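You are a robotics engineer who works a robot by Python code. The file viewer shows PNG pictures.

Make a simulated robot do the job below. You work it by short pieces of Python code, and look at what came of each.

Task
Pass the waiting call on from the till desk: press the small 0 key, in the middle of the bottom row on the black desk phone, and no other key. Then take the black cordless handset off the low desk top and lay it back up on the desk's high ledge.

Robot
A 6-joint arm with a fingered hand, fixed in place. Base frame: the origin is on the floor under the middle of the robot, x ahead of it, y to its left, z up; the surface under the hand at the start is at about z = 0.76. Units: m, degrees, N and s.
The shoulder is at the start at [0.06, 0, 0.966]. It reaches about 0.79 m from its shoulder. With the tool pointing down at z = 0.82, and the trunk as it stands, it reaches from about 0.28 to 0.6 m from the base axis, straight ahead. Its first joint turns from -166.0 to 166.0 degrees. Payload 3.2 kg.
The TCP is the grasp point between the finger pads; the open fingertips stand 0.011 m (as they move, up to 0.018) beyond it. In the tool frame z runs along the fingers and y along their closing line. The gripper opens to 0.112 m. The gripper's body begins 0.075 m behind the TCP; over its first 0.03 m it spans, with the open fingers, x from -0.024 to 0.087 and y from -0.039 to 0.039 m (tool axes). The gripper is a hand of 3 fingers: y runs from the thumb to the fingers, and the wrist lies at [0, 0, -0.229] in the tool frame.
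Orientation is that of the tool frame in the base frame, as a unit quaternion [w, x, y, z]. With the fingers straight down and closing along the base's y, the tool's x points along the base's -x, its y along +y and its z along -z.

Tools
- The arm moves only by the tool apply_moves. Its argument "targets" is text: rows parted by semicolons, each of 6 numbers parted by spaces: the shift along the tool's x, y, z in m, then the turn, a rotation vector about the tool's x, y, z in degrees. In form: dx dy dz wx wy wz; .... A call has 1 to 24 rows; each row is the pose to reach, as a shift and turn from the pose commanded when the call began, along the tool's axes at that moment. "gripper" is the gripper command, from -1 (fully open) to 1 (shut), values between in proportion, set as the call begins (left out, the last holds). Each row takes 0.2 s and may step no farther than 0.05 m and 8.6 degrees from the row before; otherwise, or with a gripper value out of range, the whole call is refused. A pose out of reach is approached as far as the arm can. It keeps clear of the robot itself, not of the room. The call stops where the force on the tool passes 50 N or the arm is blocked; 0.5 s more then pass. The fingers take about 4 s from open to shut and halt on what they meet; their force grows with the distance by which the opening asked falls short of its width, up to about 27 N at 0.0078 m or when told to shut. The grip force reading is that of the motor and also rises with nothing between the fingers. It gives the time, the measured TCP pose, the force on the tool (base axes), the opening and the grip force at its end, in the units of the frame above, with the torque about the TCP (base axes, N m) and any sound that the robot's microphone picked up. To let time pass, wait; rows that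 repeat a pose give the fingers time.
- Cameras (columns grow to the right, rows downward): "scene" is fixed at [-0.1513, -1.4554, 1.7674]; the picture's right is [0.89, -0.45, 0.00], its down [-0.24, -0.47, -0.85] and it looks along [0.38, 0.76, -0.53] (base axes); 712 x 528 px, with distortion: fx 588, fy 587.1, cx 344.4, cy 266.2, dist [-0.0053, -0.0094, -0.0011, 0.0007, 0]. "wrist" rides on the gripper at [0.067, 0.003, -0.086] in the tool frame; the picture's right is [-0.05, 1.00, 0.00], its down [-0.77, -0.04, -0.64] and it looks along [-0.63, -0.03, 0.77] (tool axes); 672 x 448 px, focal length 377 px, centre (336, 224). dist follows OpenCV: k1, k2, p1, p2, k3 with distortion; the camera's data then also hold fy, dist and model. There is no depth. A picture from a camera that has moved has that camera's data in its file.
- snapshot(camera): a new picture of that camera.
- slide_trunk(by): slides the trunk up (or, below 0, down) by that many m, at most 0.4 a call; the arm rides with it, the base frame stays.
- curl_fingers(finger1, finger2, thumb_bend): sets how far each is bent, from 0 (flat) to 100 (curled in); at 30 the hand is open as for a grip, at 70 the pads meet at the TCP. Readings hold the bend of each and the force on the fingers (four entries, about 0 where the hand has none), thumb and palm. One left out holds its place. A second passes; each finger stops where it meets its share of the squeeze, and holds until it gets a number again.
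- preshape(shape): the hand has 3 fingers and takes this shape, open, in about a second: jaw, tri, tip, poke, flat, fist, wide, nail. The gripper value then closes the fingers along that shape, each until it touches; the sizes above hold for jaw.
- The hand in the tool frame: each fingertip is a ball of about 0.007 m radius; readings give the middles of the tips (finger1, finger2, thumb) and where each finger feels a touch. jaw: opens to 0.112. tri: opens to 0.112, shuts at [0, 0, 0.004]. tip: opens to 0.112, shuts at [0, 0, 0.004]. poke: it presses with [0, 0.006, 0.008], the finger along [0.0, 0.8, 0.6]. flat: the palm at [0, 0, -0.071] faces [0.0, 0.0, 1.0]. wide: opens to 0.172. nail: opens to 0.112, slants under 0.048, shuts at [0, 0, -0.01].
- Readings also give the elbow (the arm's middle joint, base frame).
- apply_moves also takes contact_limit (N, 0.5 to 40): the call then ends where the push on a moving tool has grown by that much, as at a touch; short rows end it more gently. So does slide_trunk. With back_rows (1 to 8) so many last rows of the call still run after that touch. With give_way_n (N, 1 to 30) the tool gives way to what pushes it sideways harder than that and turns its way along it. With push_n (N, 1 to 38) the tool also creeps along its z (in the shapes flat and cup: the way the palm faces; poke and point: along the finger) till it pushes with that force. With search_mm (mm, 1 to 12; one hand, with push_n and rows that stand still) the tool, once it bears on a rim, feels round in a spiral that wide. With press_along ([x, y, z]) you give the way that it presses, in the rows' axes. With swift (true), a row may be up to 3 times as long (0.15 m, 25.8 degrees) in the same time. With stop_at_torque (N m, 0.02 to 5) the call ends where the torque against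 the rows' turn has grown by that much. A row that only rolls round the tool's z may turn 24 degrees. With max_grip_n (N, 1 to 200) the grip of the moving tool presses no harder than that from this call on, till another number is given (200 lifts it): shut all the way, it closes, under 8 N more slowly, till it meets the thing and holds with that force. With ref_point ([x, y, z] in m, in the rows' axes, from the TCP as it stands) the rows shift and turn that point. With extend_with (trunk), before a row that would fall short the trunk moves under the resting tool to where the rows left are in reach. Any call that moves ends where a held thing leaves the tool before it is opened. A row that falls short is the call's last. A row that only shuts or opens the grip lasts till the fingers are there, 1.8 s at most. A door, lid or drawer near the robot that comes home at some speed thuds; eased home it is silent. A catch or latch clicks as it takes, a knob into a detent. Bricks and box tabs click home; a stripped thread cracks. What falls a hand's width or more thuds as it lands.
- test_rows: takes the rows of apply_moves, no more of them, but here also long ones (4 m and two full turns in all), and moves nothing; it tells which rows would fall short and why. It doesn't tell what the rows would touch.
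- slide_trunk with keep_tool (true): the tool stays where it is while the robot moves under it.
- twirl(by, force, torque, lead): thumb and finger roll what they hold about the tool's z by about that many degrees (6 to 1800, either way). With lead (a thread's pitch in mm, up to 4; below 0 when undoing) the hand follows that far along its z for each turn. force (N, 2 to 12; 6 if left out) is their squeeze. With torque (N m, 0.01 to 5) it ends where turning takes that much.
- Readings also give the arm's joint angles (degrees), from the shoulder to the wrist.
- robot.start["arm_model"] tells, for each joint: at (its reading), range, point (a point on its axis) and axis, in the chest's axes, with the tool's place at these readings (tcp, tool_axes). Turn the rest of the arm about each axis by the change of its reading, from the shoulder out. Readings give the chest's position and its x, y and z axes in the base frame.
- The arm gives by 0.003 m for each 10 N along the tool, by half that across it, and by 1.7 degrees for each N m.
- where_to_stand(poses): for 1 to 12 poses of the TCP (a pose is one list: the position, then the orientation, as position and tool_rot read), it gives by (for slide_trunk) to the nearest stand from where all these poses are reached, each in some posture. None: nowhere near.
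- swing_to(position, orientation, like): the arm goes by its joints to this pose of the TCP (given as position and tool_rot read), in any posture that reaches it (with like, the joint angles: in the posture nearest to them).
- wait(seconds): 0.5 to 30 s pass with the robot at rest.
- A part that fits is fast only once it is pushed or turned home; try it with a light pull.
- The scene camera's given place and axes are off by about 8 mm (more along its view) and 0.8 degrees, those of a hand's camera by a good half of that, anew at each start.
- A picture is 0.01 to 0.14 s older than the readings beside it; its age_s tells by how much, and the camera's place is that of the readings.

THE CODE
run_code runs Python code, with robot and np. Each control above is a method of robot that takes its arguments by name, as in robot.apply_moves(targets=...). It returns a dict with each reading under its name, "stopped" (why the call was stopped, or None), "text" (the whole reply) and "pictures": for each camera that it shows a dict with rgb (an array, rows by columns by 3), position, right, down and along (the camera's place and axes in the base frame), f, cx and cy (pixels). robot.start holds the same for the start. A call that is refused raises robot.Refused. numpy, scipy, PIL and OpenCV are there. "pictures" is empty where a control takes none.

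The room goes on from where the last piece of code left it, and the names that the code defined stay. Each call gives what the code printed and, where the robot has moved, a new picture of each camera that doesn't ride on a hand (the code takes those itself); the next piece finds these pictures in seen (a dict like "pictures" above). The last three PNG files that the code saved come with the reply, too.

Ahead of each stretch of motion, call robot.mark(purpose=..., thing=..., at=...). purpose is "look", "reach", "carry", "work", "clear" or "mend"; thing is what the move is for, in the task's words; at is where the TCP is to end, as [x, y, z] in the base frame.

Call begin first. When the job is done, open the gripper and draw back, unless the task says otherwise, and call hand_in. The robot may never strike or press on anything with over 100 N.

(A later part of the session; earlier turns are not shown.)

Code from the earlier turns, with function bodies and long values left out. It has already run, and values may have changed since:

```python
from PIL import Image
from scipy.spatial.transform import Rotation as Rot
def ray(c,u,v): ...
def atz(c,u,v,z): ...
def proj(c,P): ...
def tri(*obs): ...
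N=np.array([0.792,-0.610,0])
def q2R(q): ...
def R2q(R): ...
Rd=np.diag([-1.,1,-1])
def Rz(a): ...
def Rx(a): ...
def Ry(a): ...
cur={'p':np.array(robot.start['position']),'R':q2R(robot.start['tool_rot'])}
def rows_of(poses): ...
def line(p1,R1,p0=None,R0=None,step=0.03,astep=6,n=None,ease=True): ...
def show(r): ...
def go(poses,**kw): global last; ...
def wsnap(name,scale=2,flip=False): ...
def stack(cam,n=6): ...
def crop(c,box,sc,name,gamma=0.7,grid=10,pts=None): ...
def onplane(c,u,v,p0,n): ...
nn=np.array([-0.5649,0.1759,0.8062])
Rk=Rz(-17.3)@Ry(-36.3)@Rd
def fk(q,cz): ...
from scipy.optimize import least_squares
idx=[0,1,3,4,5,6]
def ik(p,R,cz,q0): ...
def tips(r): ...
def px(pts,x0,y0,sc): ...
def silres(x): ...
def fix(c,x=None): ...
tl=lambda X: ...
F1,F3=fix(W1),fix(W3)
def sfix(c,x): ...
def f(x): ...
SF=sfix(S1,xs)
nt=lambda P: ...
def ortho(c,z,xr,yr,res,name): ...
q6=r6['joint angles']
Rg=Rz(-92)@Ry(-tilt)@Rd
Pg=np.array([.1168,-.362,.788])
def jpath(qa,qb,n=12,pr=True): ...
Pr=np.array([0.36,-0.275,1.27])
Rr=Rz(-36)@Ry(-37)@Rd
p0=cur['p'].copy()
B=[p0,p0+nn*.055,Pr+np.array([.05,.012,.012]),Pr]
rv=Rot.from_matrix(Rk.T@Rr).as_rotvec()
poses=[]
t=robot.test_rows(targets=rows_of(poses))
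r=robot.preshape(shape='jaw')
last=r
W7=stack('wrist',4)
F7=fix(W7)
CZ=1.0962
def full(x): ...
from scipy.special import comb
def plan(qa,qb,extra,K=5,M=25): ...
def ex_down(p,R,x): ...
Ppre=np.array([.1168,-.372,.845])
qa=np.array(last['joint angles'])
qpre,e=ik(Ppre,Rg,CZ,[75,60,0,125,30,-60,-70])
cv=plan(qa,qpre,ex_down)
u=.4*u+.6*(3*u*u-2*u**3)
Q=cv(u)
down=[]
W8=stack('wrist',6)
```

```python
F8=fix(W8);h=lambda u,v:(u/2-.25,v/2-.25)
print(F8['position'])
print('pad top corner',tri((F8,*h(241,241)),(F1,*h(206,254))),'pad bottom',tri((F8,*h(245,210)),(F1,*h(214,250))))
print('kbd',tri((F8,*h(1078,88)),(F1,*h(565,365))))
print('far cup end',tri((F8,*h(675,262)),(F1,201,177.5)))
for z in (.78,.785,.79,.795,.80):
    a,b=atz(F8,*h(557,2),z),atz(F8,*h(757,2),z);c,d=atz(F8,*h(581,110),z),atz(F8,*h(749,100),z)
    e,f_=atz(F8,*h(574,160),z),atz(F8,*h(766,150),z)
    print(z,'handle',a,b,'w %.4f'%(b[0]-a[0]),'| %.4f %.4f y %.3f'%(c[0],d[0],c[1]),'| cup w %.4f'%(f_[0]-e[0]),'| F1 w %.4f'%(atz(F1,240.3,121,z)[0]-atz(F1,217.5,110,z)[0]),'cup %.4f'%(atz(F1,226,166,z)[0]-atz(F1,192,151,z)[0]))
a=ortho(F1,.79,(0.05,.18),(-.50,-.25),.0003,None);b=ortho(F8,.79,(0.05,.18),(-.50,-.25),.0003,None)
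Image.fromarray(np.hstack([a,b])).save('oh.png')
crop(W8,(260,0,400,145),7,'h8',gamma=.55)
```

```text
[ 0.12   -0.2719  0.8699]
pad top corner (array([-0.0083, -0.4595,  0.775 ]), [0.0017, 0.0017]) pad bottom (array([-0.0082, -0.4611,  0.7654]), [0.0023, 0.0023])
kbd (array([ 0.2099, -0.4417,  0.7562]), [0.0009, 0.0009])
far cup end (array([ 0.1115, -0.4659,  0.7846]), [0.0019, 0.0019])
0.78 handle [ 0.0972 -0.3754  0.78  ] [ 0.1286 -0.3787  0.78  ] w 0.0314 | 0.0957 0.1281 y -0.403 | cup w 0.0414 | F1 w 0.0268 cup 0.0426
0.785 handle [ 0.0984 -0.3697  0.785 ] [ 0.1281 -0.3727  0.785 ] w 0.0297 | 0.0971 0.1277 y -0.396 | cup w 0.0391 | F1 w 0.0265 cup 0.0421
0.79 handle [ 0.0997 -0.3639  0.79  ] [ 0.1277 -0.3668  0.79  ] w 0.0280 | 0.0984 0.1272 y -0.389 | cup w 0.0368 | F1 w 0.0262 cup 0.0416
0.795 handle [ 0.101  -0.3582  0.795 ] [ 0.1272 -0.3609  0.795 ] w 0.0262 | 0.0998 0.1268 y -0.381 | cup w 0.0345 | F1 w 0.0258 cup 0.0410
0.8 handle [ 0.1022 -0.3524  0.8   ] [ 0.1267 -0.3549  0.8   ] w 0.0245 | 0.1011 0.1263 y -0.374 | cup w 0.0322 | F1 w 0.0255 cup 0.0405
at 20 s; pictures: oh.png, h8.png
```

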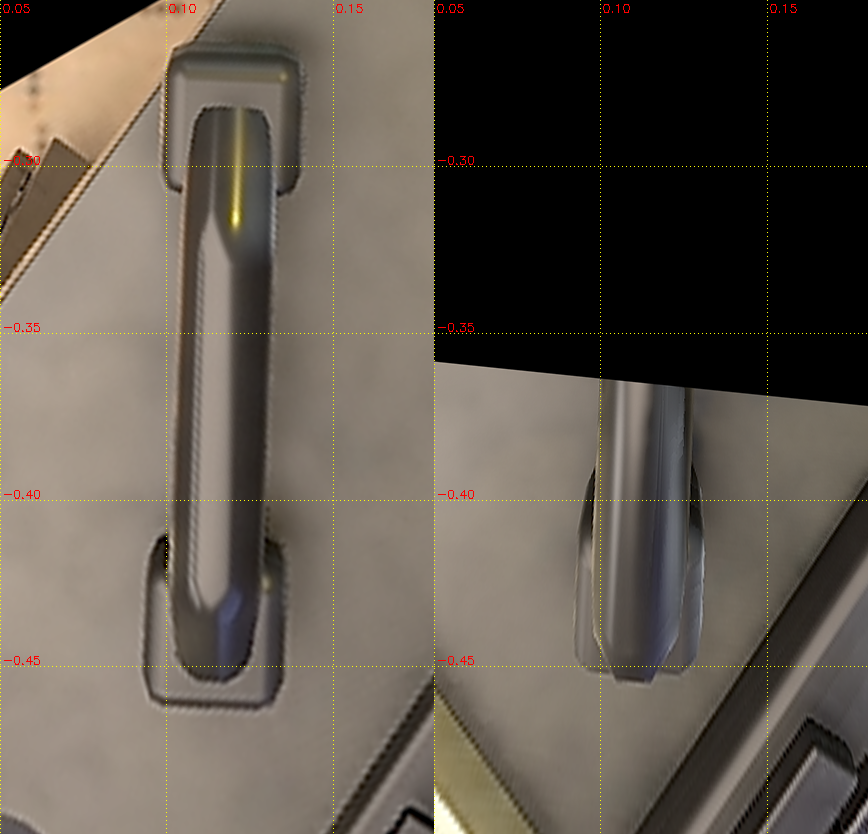

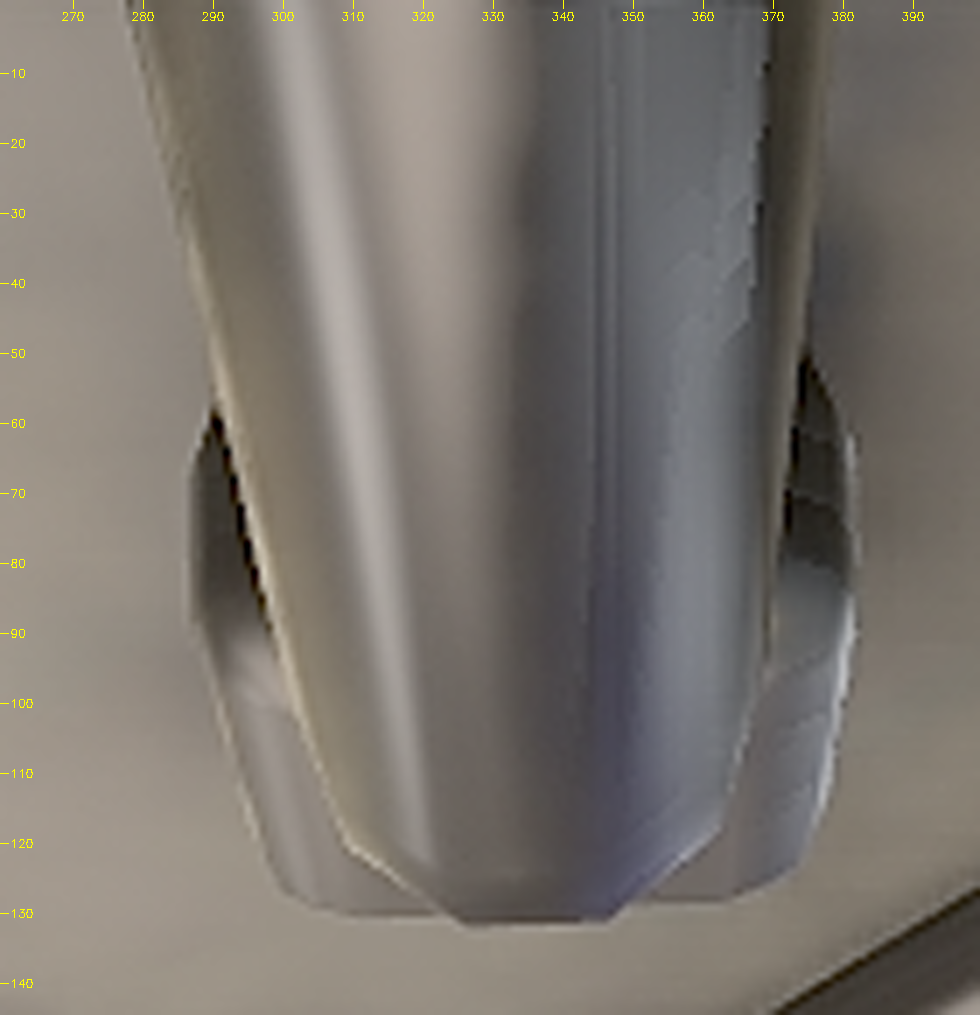

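```python
print('ridge',tri((F8,336,131.5),(F1,209.5,160)))
Pg=np.array([.115,-.363,.792])
cur['p']=np.array(last['position'])
robot.mark(purpose='reach',thing='black cordless handset',at=[float(x) for x in Pg])
r9=go(line(Pg,Rg,n=5))
W9=robot.snapshot(camera='wrist')['pictures']['wrist']
if r9['stopped'] is None and np.linalg.norm(r9['ft_force'])<2.5 and np.linalg.norm(np.array(r9['position'])-Pg)<.004:
    r10=go([(Pg,Rg)],gripper=1,max_grip_n=18)
    W10=wsnap('w10')
Image.fromarray(W9['rgb']).resize((1344,896),Image.LANCZOS).save('w9.png')
```

```text
ridge (array([ 0.1136, -0.4227,  0.804 ]), [0.0021, 0.0021])
clock: 21.1
position: [0.1156, -0.3648, 0.7919]
tool_rot: [0.239, 0.676, 0.652, -0.247]
ft_force: [0.0, -0.1, -1.2]
moment: [0.01, -0.02, 0.03]
width: 0.0661
grip_force: 0.1
shape: jaw
bend: [46.0, 46.0, 47.0]
finger forces: [0.0, 0.0, 0.0, 0.1, 0.0, 0.1]
fingertips: [[0.0101, 0.0389, 0.0034], [-0.0101, 0.0389, 0.004], [0.0003, -0.0412, 0.0031]]
joint angles: [74.4, 57.5, 0.0, 139.1, 31.5, -65.7, -66.1]
elbow: [0.1304, -0.2579, 1.2279]
joints allow a turn about the tool's z of: [230.0, -100.0]
trunk travel left (down, up): [-0.579, 0.011]
chest position: [0.0007, -0.0001, 1.0962]
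chest axes: [[1.0, 0.0, 0.0], [0.0, 1.0, 0.0], [0.0, 0.0, 1.0]]
clock: 23.8
position: [0.1155, -0.3649, 0.7917]
tool_rot: [0.238, 0.676, 0.652, -0.247]
ft_force: [0.2, 0.9, -0.4]
mean force: [0.04, 0.09, 0.06]
moment: [-0.03, -0.06, 0.04]
width: 0.0242
grip_force: 12.7
shape: jaw
bend: [65.0, 64.0, 60.0]
finger forces: [4.6, 4.8, 0.1, 0.0, 9.2, 0.0]
fingertips: [[0.0095, 0.0141, 0.0037], [-0.0101, 0.0161, 0.0046], [0.0003, -0.0214, 0.0022]]
touch: [[0.0079, 0.01, 0.0015], [-0.0088, 0.0107, 0.0043], [-0.0009, -0.0158, 0.0027]]
joint angles: [74.5, 57.5, 0.0, 139.0, 31.5, -65.8, -66.1]
elbow: [0.132, -0.2593, 1.2244]
joints allow a turn about the tool's z of: [230.0, -100.0]
trunk travel left (down, up): [-0.579, 0.011]
chest position: [0.0006, -0.0001, 1.0962]
chest axes: [[1.0, 0.0, 0.0], [0.0, 1.0, 0.0001], [0.0, -0.0001, 1.0]]
at 24 s; pictures: scene, w10.png, w9.png
```

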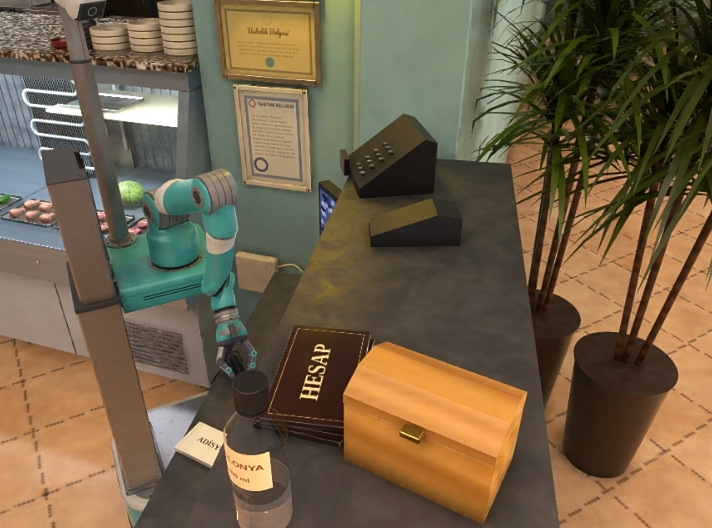

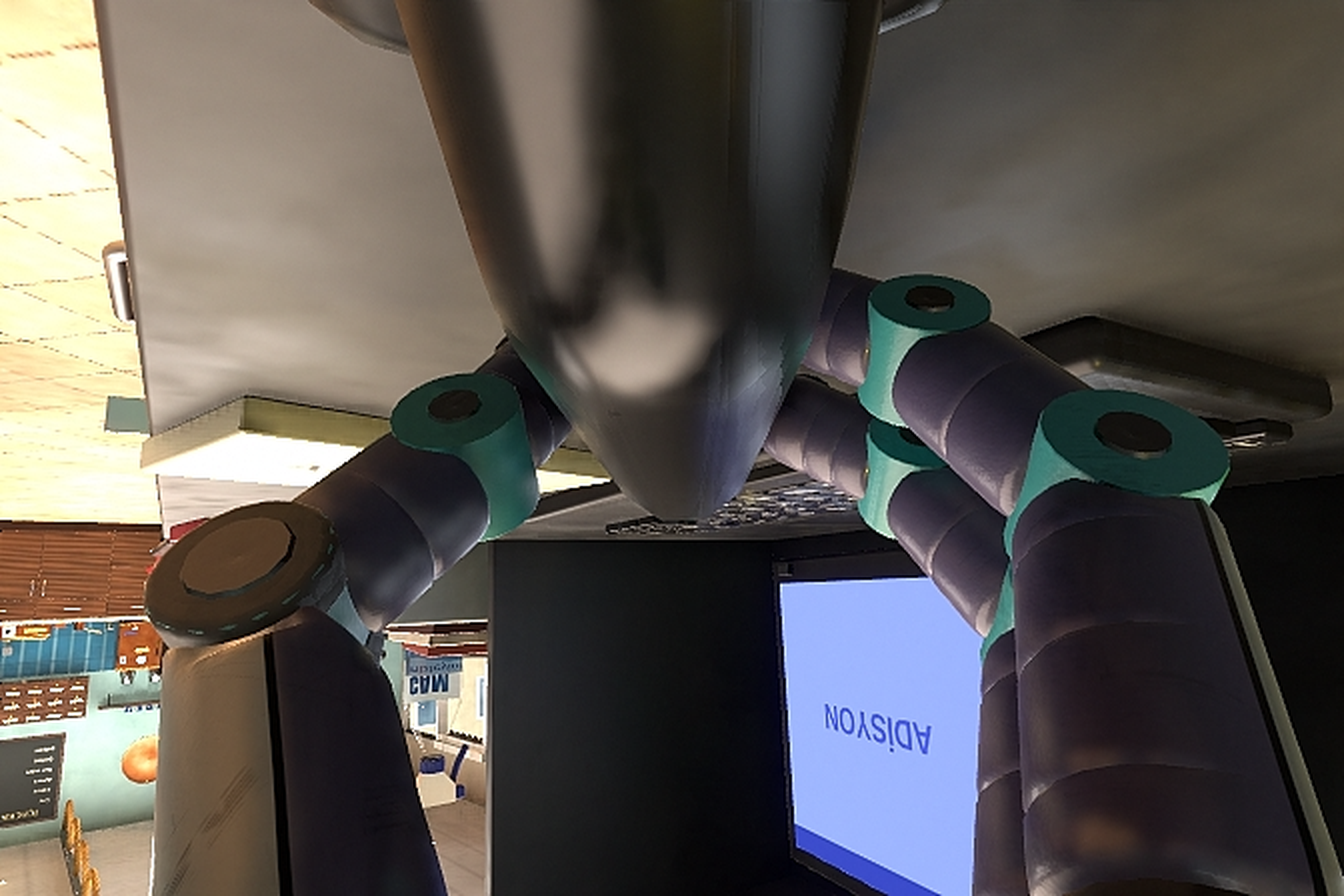

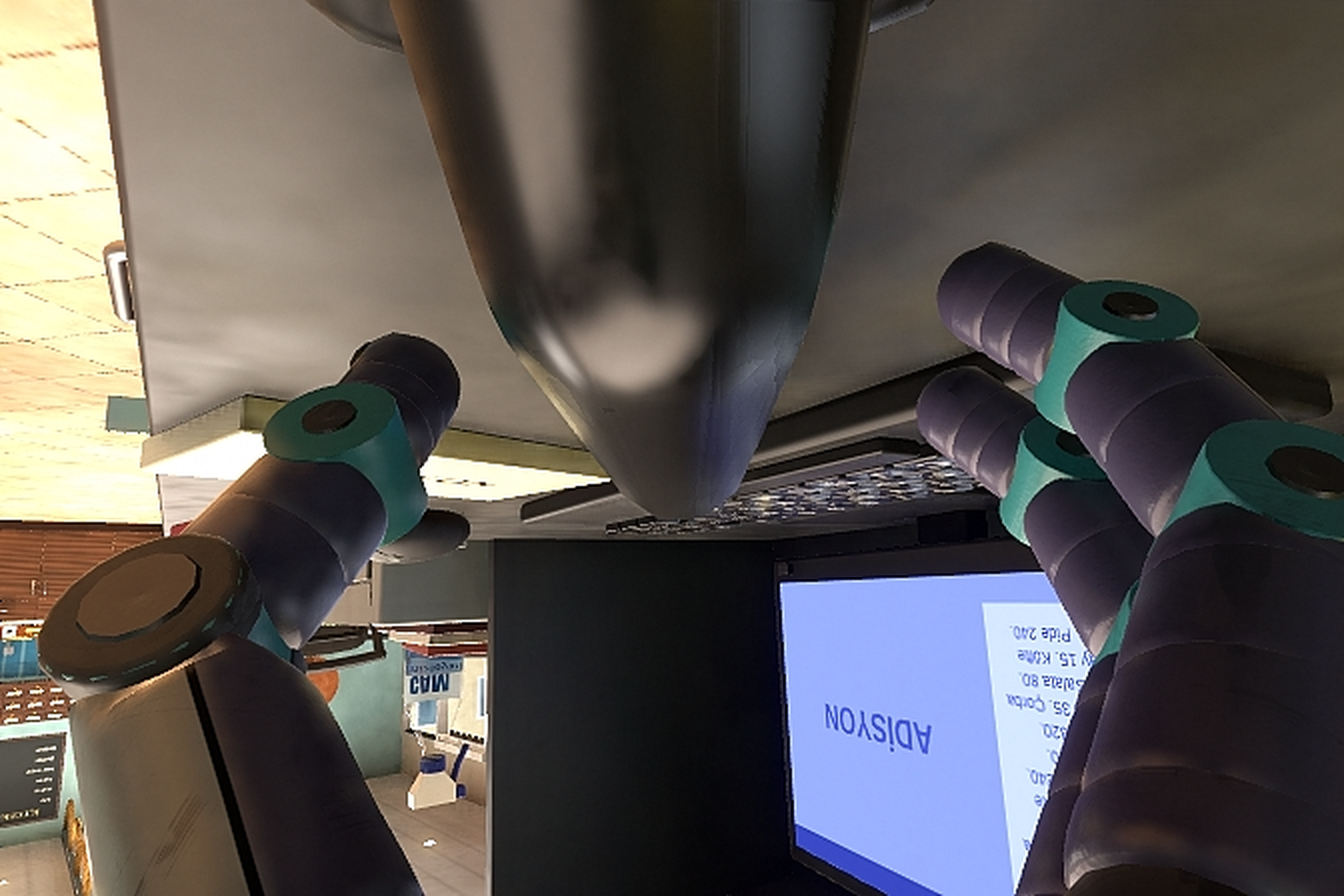

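```python
Ppl=np.array([.471,-.429,1.212]);Rp=Rz(-27)@Ry(-40)@Rd
robot.mark(purpose='carry',thing='black cordless handset',at=[float(x) for x in Ppl])
Pl=np.array([.120,-.371,.835])
r11=go(line(Pl,Rg,n=4))
W11=wsnap('w11')
```

```text
clock: 25.1
position: [0.1196, -0.3718, 0.8364]
tool_rot: [0.238, 0.676, 0.652, -0.247]
ft_force: [-0.7, -0.4, -1.2]
moment: [-0.04, -0.02, -0.07]
width: 0.0239
grip_force: 17.9
shape: jaw
bend: [66.0, 64.0, 60.0]
finger forces: [7.6, 8.1, 0.0, 0.0, 15.6, 0.0]
fingertips: [[0.0099, 0.0133, 0.0034], [-0.0101, 0.0153, 0.0047], [0.0003, -0.0214, 0.0022]]
touch: [[0.0088, 0.01, 0.0025], [-0.0085, 0.0111, 0.0046], [0.0, -0.0165, 0.0017]]
joint angles: [73.7, 46.8, 0.0, 141.6, 30.7, -56.2, -71.5]
elbow: [0.1298, -0.2299, 1.2745]
joints allow a turn about the tool's z of: [240.0, -100.0]
trunk travel left (down, up): [-0.579, 0.011]
chest position: [0.0007, -0.0001, 1.0961]
chest axes: [[1.0, 0.0, 0.0], [0.0, 1.0, 0.0001], [0.0, -0.0001, 1.0]]
at 25 s; pictures: scene, w11.png
```

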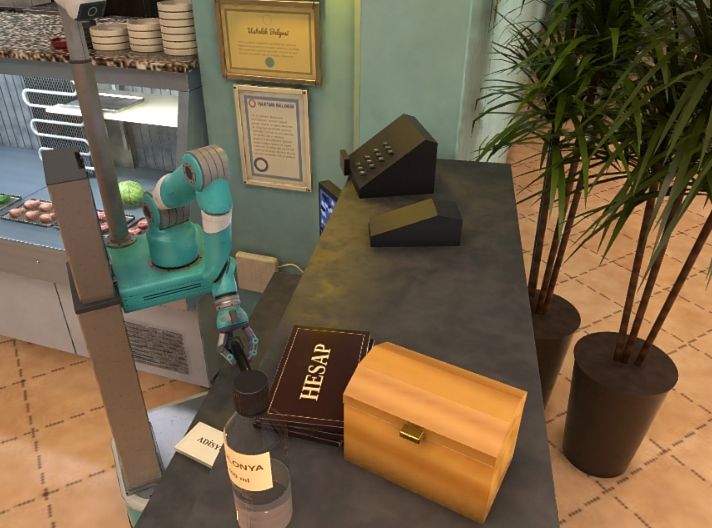

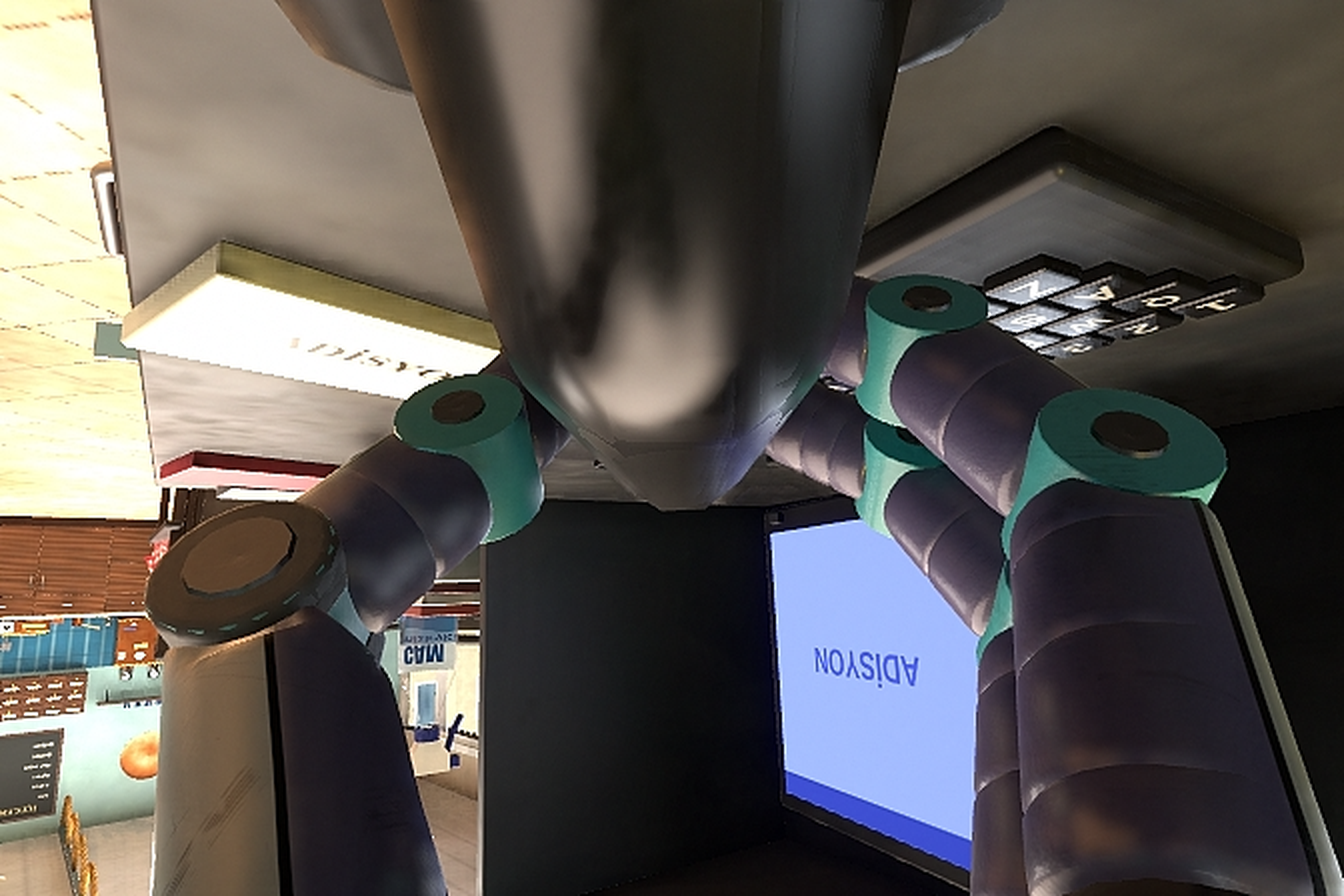

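```python
Rh0=Rz(-92)@Ry(-43)@Rd   # tool attitude at which the handset is level
Rp=Rz(-27)@Ry(-43)@Rd;Ph=np.array([.452,-.419,1.245])
qa=np.array(last['joint angles']);qh,e=ik(Ph,Rp,CZ,q6);print(qh,e)
def hs_pts(p,R):
    H=R@Rh0.T;return [p+H@np.array(v) for v in ([-.027,-.105,-.032],[.016,-.105,-.032],[0,-.10,.012],[0,.095,-.032])]
def dl(P):
    a=.517-P@N;b=P[2]-1.18
    return np.hypot(max(a,0),max(b,0))+min(0,max(a,b))
def ex_up(p,R,x):
    H=R@Rh0.T;want=np.interp(p@N,[.45,.61],[.06,.03])
    return [H[0,2]*25,H[1,2]*25,max(0,x[2]-142)*1.0]+[max(0,want-dl(P))*400 for P in hs_pts(p,R)[:3]]
cv=plan(qa,qh,ex_up,K=6,M=31)
uu=np.linspace(0,1,201);Qd=np.array(cv(uu));Pd=np.array([fk(q,CZ)[0] for q in Qd])
ds=np.hypot(np.linalg.norm(np.diff(Pd,axis=0),axis=1),np.abs(np.diff(Qd,axis=0)).max(1)*.003);sd=np.r_[0,np.cumsum(ds)]/ds.sum()
u=np.linspace(0,1,25)[1:];u=.4*u+.6*(3*u*u-2*u**3);Q=cv(np.interp(u,sd,uu));up=[];pp=cur['p']
for q in Q:
    p,R,pts=fk(q,CZ);R=Rot.from_matrix(R).as_matrix();up.append((p,R));hp=hs_pts(p,R)
    print(q.round(0)[idx],p.round(3),'step %.3f'%np.linalg.norm(p-pp),'tilt %.0f'%np.degrees(np.arccos(-R[2,2])),'yaw %.0f'%np.degrees(np.arctan2(R[1,2],R[0,2])),'clear %.3f'%min(dl(P) for P in hp),'far',hp[0].round(3));pp=p
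up[-1]=(Ph,Rp)
print(robot.test_rows(targets=rows_of(up))['text'])
```

```text
[  53.9954   30.3542    0.       49.8488    0.4215   72.5993 -140.7163] 4.1756245141245074e-11
[ 74.  44. 142.  29. -53. -73.] [ 0.122 -0.376  0.849] step 0.015 tilt 40 yaw -91 clear 0.114 far [ 0.097 -0.48   0.812]
[ 75.  40. 142.  28. -50. -76.] [ 0.125 -0.381  0.867] step 0.018 tilt 41 yaw -90 clear 0.107 far [ 0.101 -0.486  0.831]
[ 75.  35. 142.  26. -45. -79.] [ 0.127 -0.386  0.889] step 0.022 tilt 41 yaw -88 clear 0.100 far [ 0.107 -0.491  0.853]
[ 76.  29. 142.  23. -39. -82.] [ 0.13  -0.39   0.913] step 0.025 tilt 42 yaw -87 clear 0.093 far [ 0.113 -0.497  0.879]
[ 76.  23. 142.  20. -32. -86.] [ 0.133 -0.393  0.941] step 0.028 tilt 42 yaw -85 clear 0.087 far [ 0.119 -0.5    0.907]
[ 77.  17. 141.  17. -25. -90.] [ 0.135 -0.394  0.97 ] step 0.029 tilt 43 yaw -83 clear 0.082 far [ 0.125 -0.501  0.937]
[ 77.  11. 140.  14. -16. -93.] [ 0.138 -0.393  1.001] step 0.031 tilt 43 yaw -81 clear 0.079 far [ 0.132 -0.501  0.968]
[ 78.   5. 138.  11.  -7. -96.] [ 0.141 -0.389  1.033] step 0.032 tilt 43 yaw -79 clear 0.077 far [ 0.137 -0.498  1.001]
[ 78.  -1. 136.   8.   3. -99.] [ 0.143 -0.385  1.066] step 0.033 tilt 43 yaw -78 clear 0.076 far [ 0.143 -0.493  1.034]
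[  78.   -6.  132.    5.   13. -102.] [ 0.146 -0.379  1.1  ] step 0.035 tilt 43 yaw -76 clear 0.076 far [ 0.149 -0.487  1.068]
[  78.  -10.  128.    2.   22. -105.] [ 0.15  -0.372  1.135] step 0.036 tilt 43 yaw -74 clear 0.076 far [ 0.156 -0.48   1.103]
[  77.  -14.  123.   -1.   32. -108.] [ 0.156 -0.365  1.17 ] step 0.037 tilt 43 yaw -72 clear 0.073 far [ 0.166 -0.473  1.139]
[  76.  -15.  117.   -3.   41. -111.] [ 0.167 -0.359  1.206] step 0.038 tilt 44 yaw -70 clear 0.067 far [ 0.182 -0.466  1.175]
[  74.  -15.  109.   -5.   50. -115.] [ 0.186 -0.356  1.24 ] step 0.039 tilt 44 yaw -66 clear 0.059 far [ 0.208 -0.462  1.209]
[  71.  -12.  101.   -5.   56. -119.] [ 0.215 -0.359  1.265] step 0.038 tilt 44 yaw -60 clear 0.059 far [ 0.247 -0.463  1.234]
[  68.   -7.   93.   -4.   60. -123.] [ 0.25  -0.366  1.277] step 0.038 tilt 43 yaw -54 clear 0.066 far [ 0.292 -0.466  1.246]
[  65.   -1.   87.   -3.   63. -127.] [ 0.285 -0.376  1.279] step 0.037 tilt 43 yaw -49 clear 0.067 far [ 0.338 -0.471  1.247]
[  62.    5.   80.   -2.   65. -130.] [ 0.319 -0.385  1.277] step 0.035 tilt 43 yaw -44 clear 0.064 far [ 0.38  -0.475  1.244]
[  60.   10.   74.   -2.   66. -133.] [ 0.35  -0.394  1.272] step 0.033 tilt 42 yaw -39 clear 0.058 far [ 0.417 -0.478  1.238]
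[  58.   15.   68.   -1.   68. -135.] [ 0.378 -0.401  1.266] step 0.029 tilt 42 yaw -36 clear 0.052 far [ 0.45  -0.481  1.232]
[  57.   20.   63.   -0.   69. -137.] [ 0.402 -0.407  1.26 ] step 0.026 tilt 42 yaw -33 clear 0.046 far [ 0.478 -0.484  1.226]
[  56.   24.   58.   -0.   71. -139.] [ 0.423 -0.412  1.254] step 0.022 tilt 42 yaw -30 clear 0.041 far [ 0.502 -0.486  1.221]
[  55.   28.   53.    0.   72. -140.] [ 0.439 -0.416  1.249] step 0.018 tilt 43 yaw -28 clear 0.037 far [ 0.521 -0.487  1.217]
[  54.   30.   50.    0.   73. -141.] [ 0.452 -0.419  1.245] step 0.014 tilt 43 yaw -27 clear 0.033 far [ 0.536 -0.488  1.213]
every row is in reach
fingertips at the last pose, as now bent (base frame): [[0.454, -0.406, 1.235], [0.468, -0.411, 1.248], [0.445, -0.44, 1.242]]
at 25 s; pictures: scene
```

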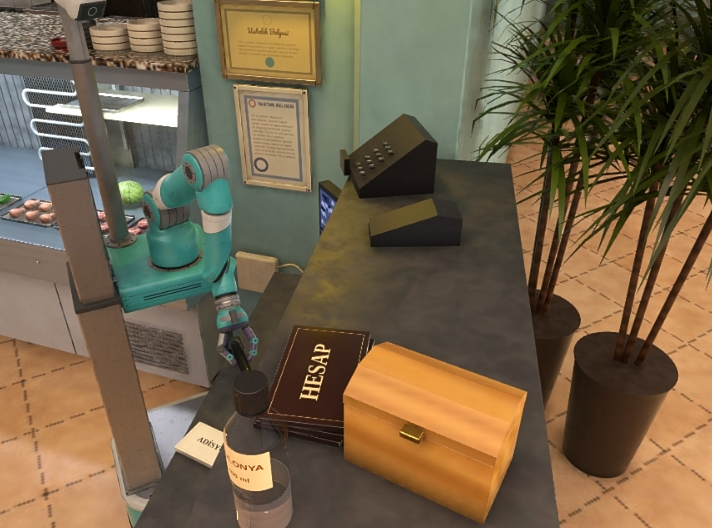

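```python
robot.mark(purpose='carry',thing='black cordless handset',at=[float(x) for x in Ppl])
r12=go(up)
W12=wsnap('w12');S12=stack('scene',6);crop(S12,(290,110,480,270),6,'s12',gamma=.6)
```

```text
clock: 30.4
position: [0.4525, -0.4184, 1.2449]
tool_rot: [0.355, 0.216, 0.905, -0.085]
ft_force: [0.1, -0.6, -1.2]
moment: [0.01, 0.04, 0.03]
width: 0.0232
grip_force: 17.9
shape: jaw
bend: [66.0, 64.0, 60.0]
finger forces: [7.1, 8.5, 0.0, 0.1, 15.7, 0.0]
fingertips: [[0.0099, 0.0133, 0.0034], [-0.0101, 0.0153, 0.0047], [0.0003, -0.0214, 0.0022]]
touch: [[0.0067, 0.0101, 0.0023], [-0.0087, 0.0108, 0.004], [-0.0003, -0.016, 0.002]]
joint angles: [54.0, 30.8, 0.0, 48.9, 0.1, 73.4, -140.9]
elbow: [0.1666, -0.1459, 1.3324]
joints allow a turn about the tool's z of: [310.0, -30.0]
trunk travel left (down, up): [-0.579, 0.011]
chest position: [0.0007, 0.0, 1.0962]
chest axes: [[1.0, 0.0, 0.0], [0.0, 1.0, 0.0], [0.0, 0.0, 1.0]]
at 30 s; pictures: scene, w12.png, s12.png
```

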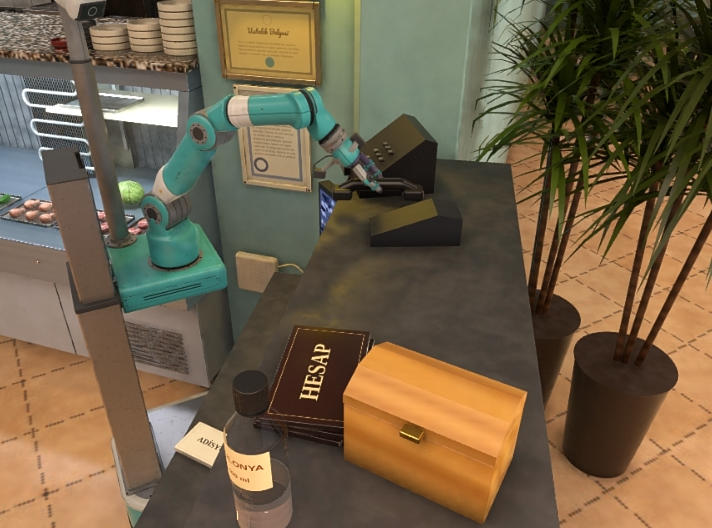

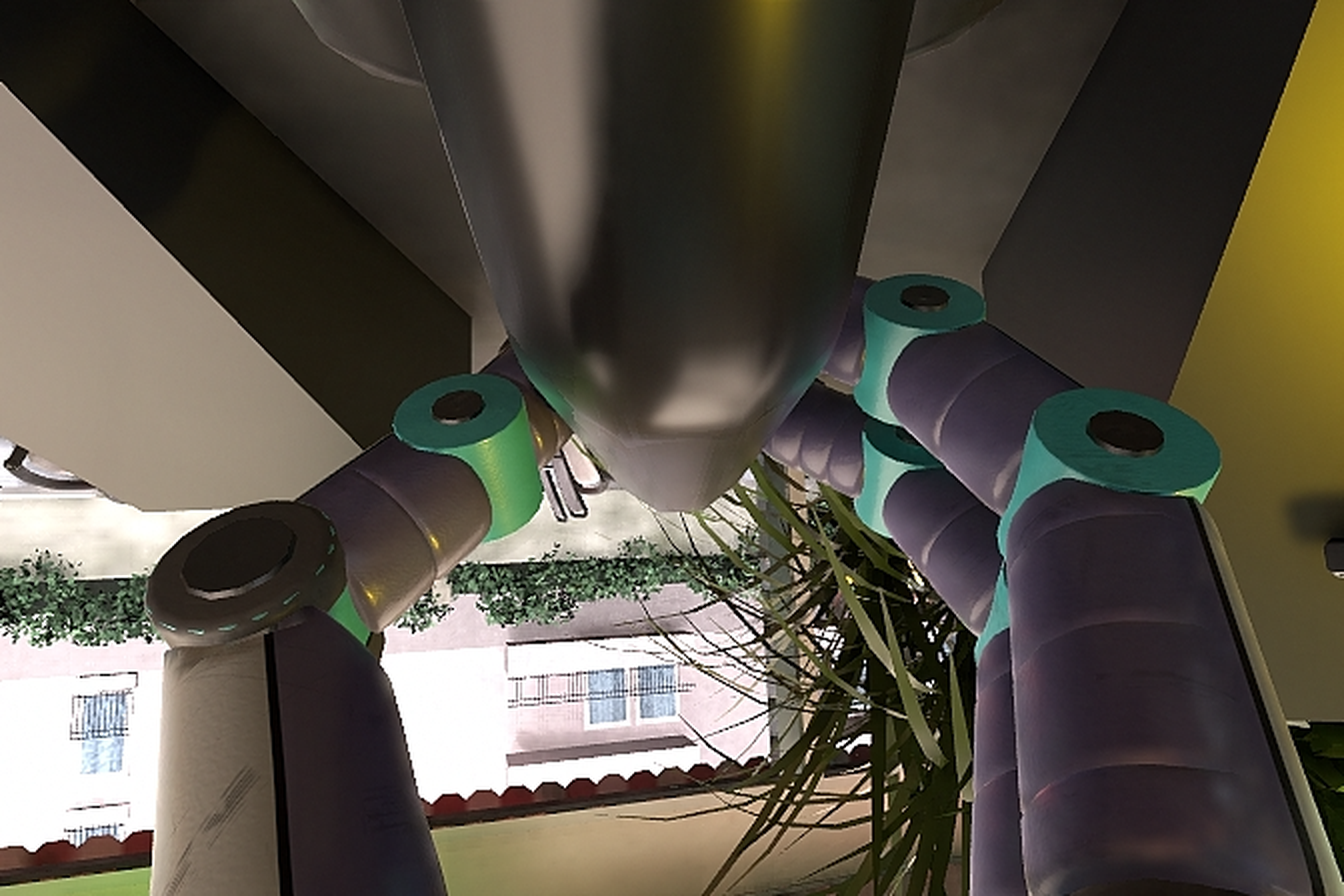

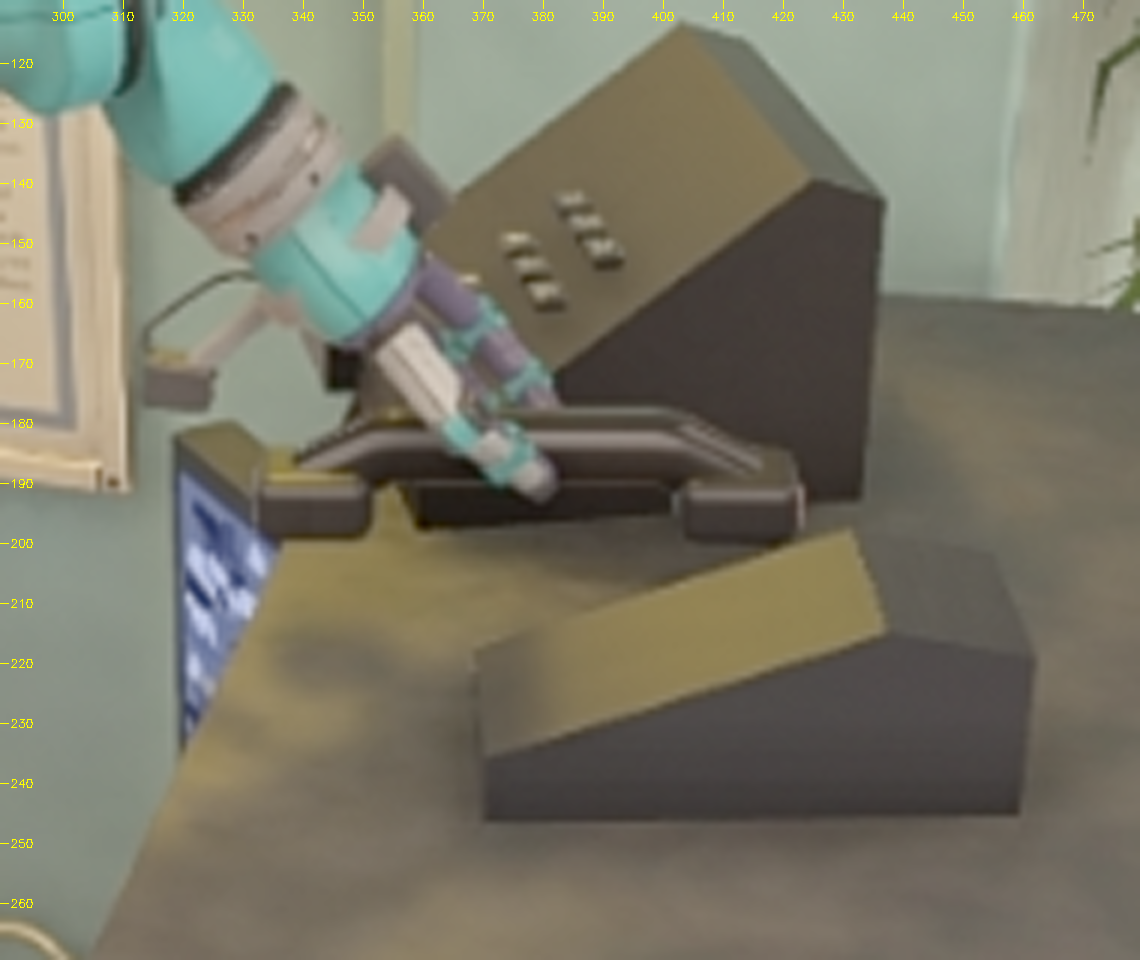

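```python
Ppl=np.array([.476,-.429,1.212])
a=[(np.array(p),Rp) for p in ([.459,-.422,1.241],[.468,-.4257,1.234],[.474,-.428,1.227],[.476,-.429,1.221])]
b=[(np.array([.476,-.429,z]),Rp) for z in np.arange(1.218,1.2015,-.002)]
t=robot.test_rows(targets=rows_of(a+b));print(t['text']);assert 'every row' in t['text']
robot.mark(purpose='carry',thing='black cordless handset',at=[float(x) for x in Ppl])
r13=go(a+b,contact_limit=3.0)
W13=wsnap('w13');S13=stack('scene',6);crop(S13,(290,110,480,270),6,'s13',gamma=.6)
```

```text
every row is in reach
fingertips at the last pose, as now bent (base frame): [[0.478, -0.416, 1.192], [0.492, -0.421, 1.205], [0.469, -0.45, 1.199]]
clock: 33.8
position: [0.4767, -0.4285, 1.2106]
tool_rot: [0.356, 0.217, 0.905, -0.086]
ft_force: [0.4, 0.4, 0.9]
moment: [-0.06, 0.03, -0.01]
width: 0.0235
grip_force: 18.0
shape: jaw
bend: [66.0, 65.0, 60.0]
finger forces: [7.0, 9.4, 0.1, 0.0, 15.9, 0.1]
fingertips: [[0.0099, 0.0133, 0.0034], [-0.0102, 0.0148, 0.0028], [0.0003, -0.0214, 0.0022]]
touch: [[0.0077, 0.0096, 0.0025], [-0.0092, 0.0113, 0.0036], [-0.0003, -0.0158, 0.002]]
joint angles: [52.3, 34.7, 0.0, 50.0, 2.1, 66.8, -138.9]
elbow: [0.1797, -0.1538, 1.3194]
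joints allow a turn about the tool's z of: [310.0, -30.0]
trunk travel left (down, up): [-0.579, 0.011]
chest position: [0.0007, 0.0, 1.0962]
chest axes: [[1.0, 0.0, 0.0], [0.0, 1.0, -0.0001], [0.0, 0.0001, 1.0]]
stopped in row 11: the force on the tool changed by as much as was asked; the commanded pose now lies on the row's line, as far along as the tool got
at 34 s; pictures: scene, w13.png, s13.png
```

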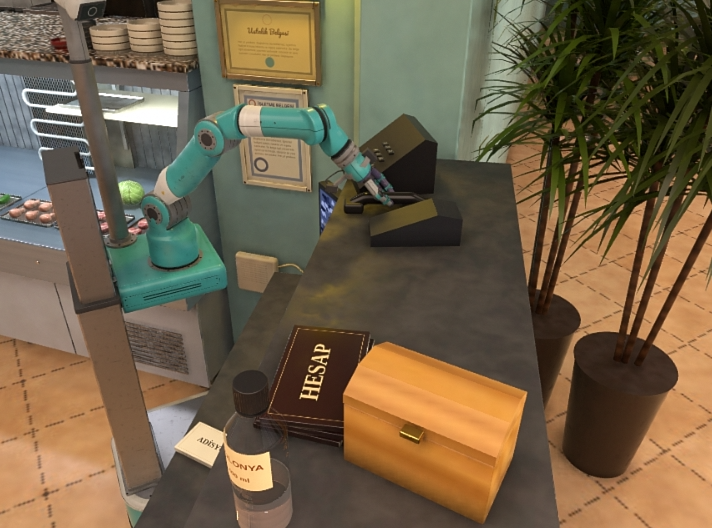

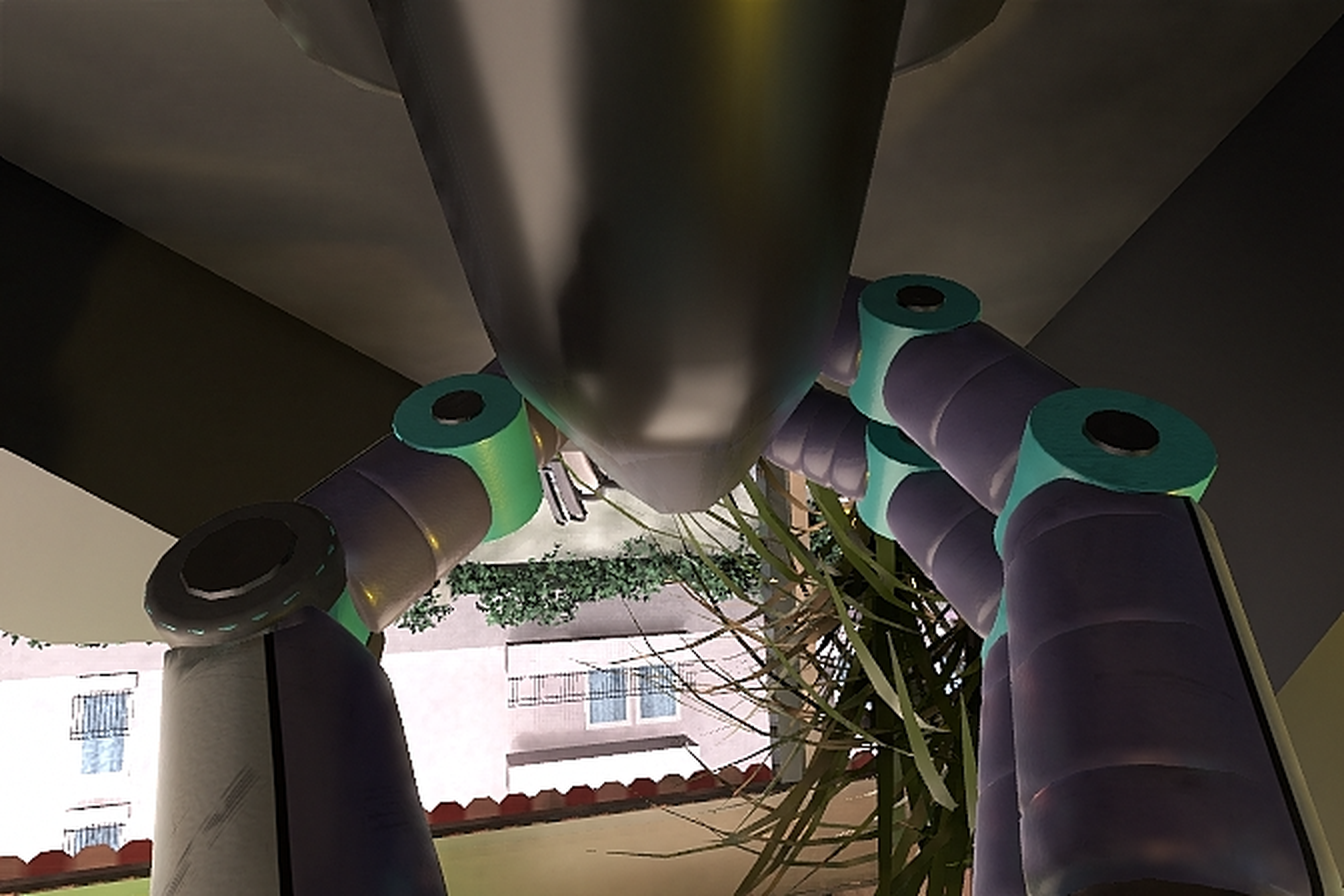

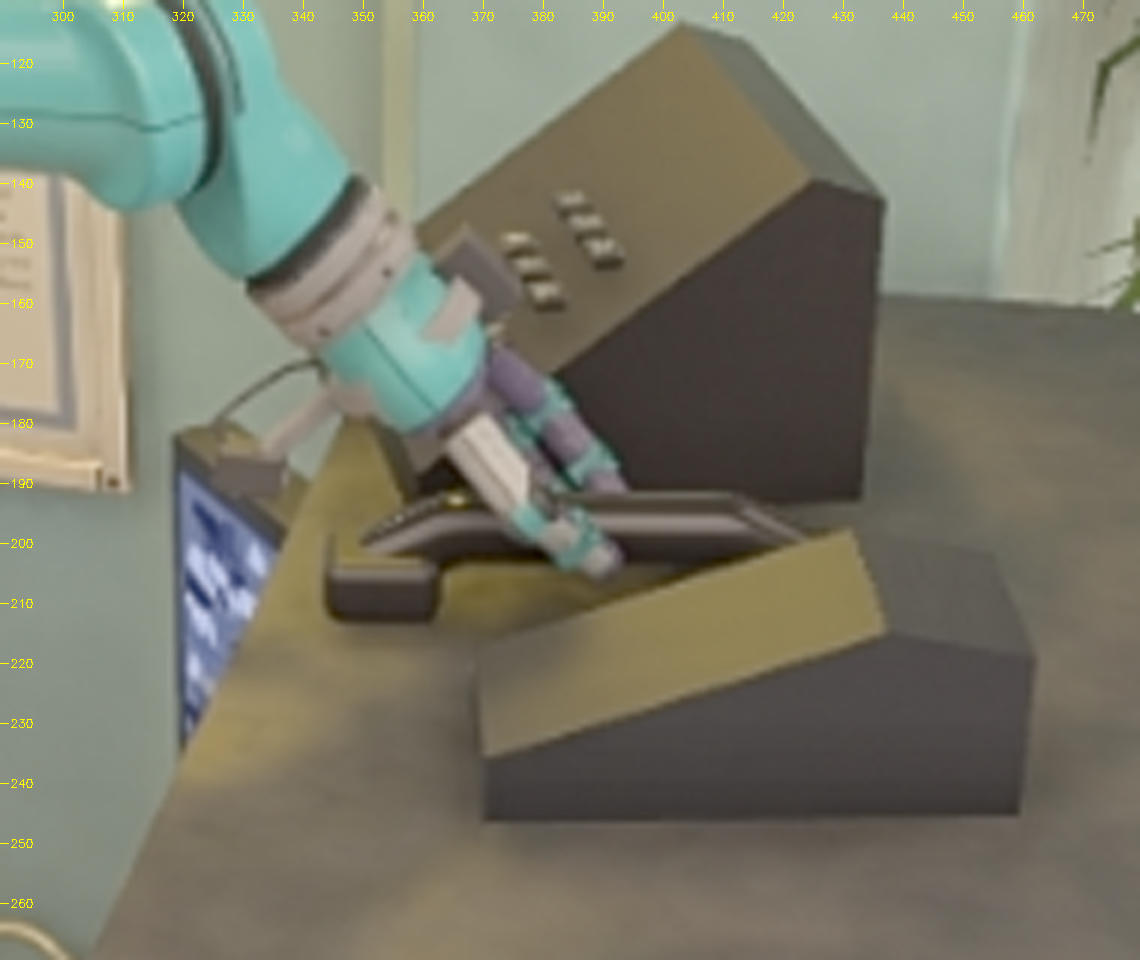

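```python
Pe=np.array([.325,-.345,1.305])
robot.mark(purpose='clear',thing='black cordless handset',at=[float(x) for x in Pe])
r14=go([(cur['p'].copy(),cur['R'])],gripper=0.0)
if r14['width']>0.045 and max(r14['finger forces'])<1:
    pts=[([.470,-.4252,1.219],43),([.456,-.418,1.236],43),([.435,-.4075,1.256],42.5),([.408,-.393,1.275],41),([.378,-.376,1.289],39),([.352,-.361,1.298],37),([.334,-.350,1.303],35.6),(Pe,35)]
    poses=[(np.array(p),Rz(-27)@Ry(-a)@Rd) for p,a in pts]
    t=robot.test_rows(targets=rows_of(poses));print(t['text']);assert 'every row' in t['text']
    r15=go(poses,gripper=-1)
W15=wsnap('w15');S15=stack('scene',6);crop(S15,(290,110,480,270),6,'s15',gamma=.6)
```

```text
clock: 35.2
position: [0.4766, -0.4287, 1.2104]
tool_rot: [0.356, 0.217, 0.905, -0.086]
ft_force: [-0.6, 0.7, -1.2]
mean force: [-0.03, 0.05, 0.34]
moment: [0.01, -0.02, 0.01]
width: 0.0551
grip_force: 0.0
shape: jaw
bend: [51.0, 50.0, 50.0]
finger forces: [0.1, 0.0, 0.1, 0.1, 0.1, 0.0]
fingertips: [[0.01, 0.034, 0.0049], [-0.0098, 0.0341, 0.0048], [0.0004, -0.0355, 0.0035]]
joint angles: [52.3, 34.8, 0.0, 50.0, 2.2, 66.8, -138.9]
elbow: [0.1797, -0.1538, 1.3194]
joints allow a turn about the tool's z of: [310.0, -30.0]
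trunk travel left (down, up): [-0.579, 0.011]
chest position: [0.0007, 0.0, 1.0962]
chest axes: [[1.0, 0.0, 0.0], [0.0, 1.0, 0.0], [0.0, 0.0, 1.0]]
every row is in reach
fingertips at the last pose, as now bent (base frame): [[0.335, -0.314, 1.296], [0.349, -0.321, 1.307], [0.31, -0.38, 1.302]]
clock: 37.3
position: [0.3243, -0.3464, 1.303]
tool_rot: [0.292, 0.223, 0.927, -0.07]
ft_force: [-1.0, 0.1, 0.2]
moment: [0.0, 0.01, 0.0]
width: 0.112
grip_force: 0.0
shape: jaw
bend: [30.0, 30.0, 29.0]
finger forces: [0.0, 0.1, 0.0, 0.1, 0.1, 0.0]
fingertips: [[0.0108, 0.0629, 0.0045], [-0.0101, 0.0632, 0.005], [-0.0006, -0.0643, 0.0037]]
joint angles: [62.6, 9.7, 0.0, 63.1, -8.1, 93.5, -152.5]
elbow: [0.0977, -0.0754, 1.3823]
joints allow a turn about the tool's z of: [320.0, -20.0]
trunk travel left (down, up): [-0.579, 0.011]
chest position: [0.0007, 0.0, 1.0962]
chest axes: [[1.0, 0.0, 0.0], [0.0, 1.0, 0.0], [0.0, 0.0, 1.0]]
at 37 s; pictures: scene, w15.png, s15.png
```

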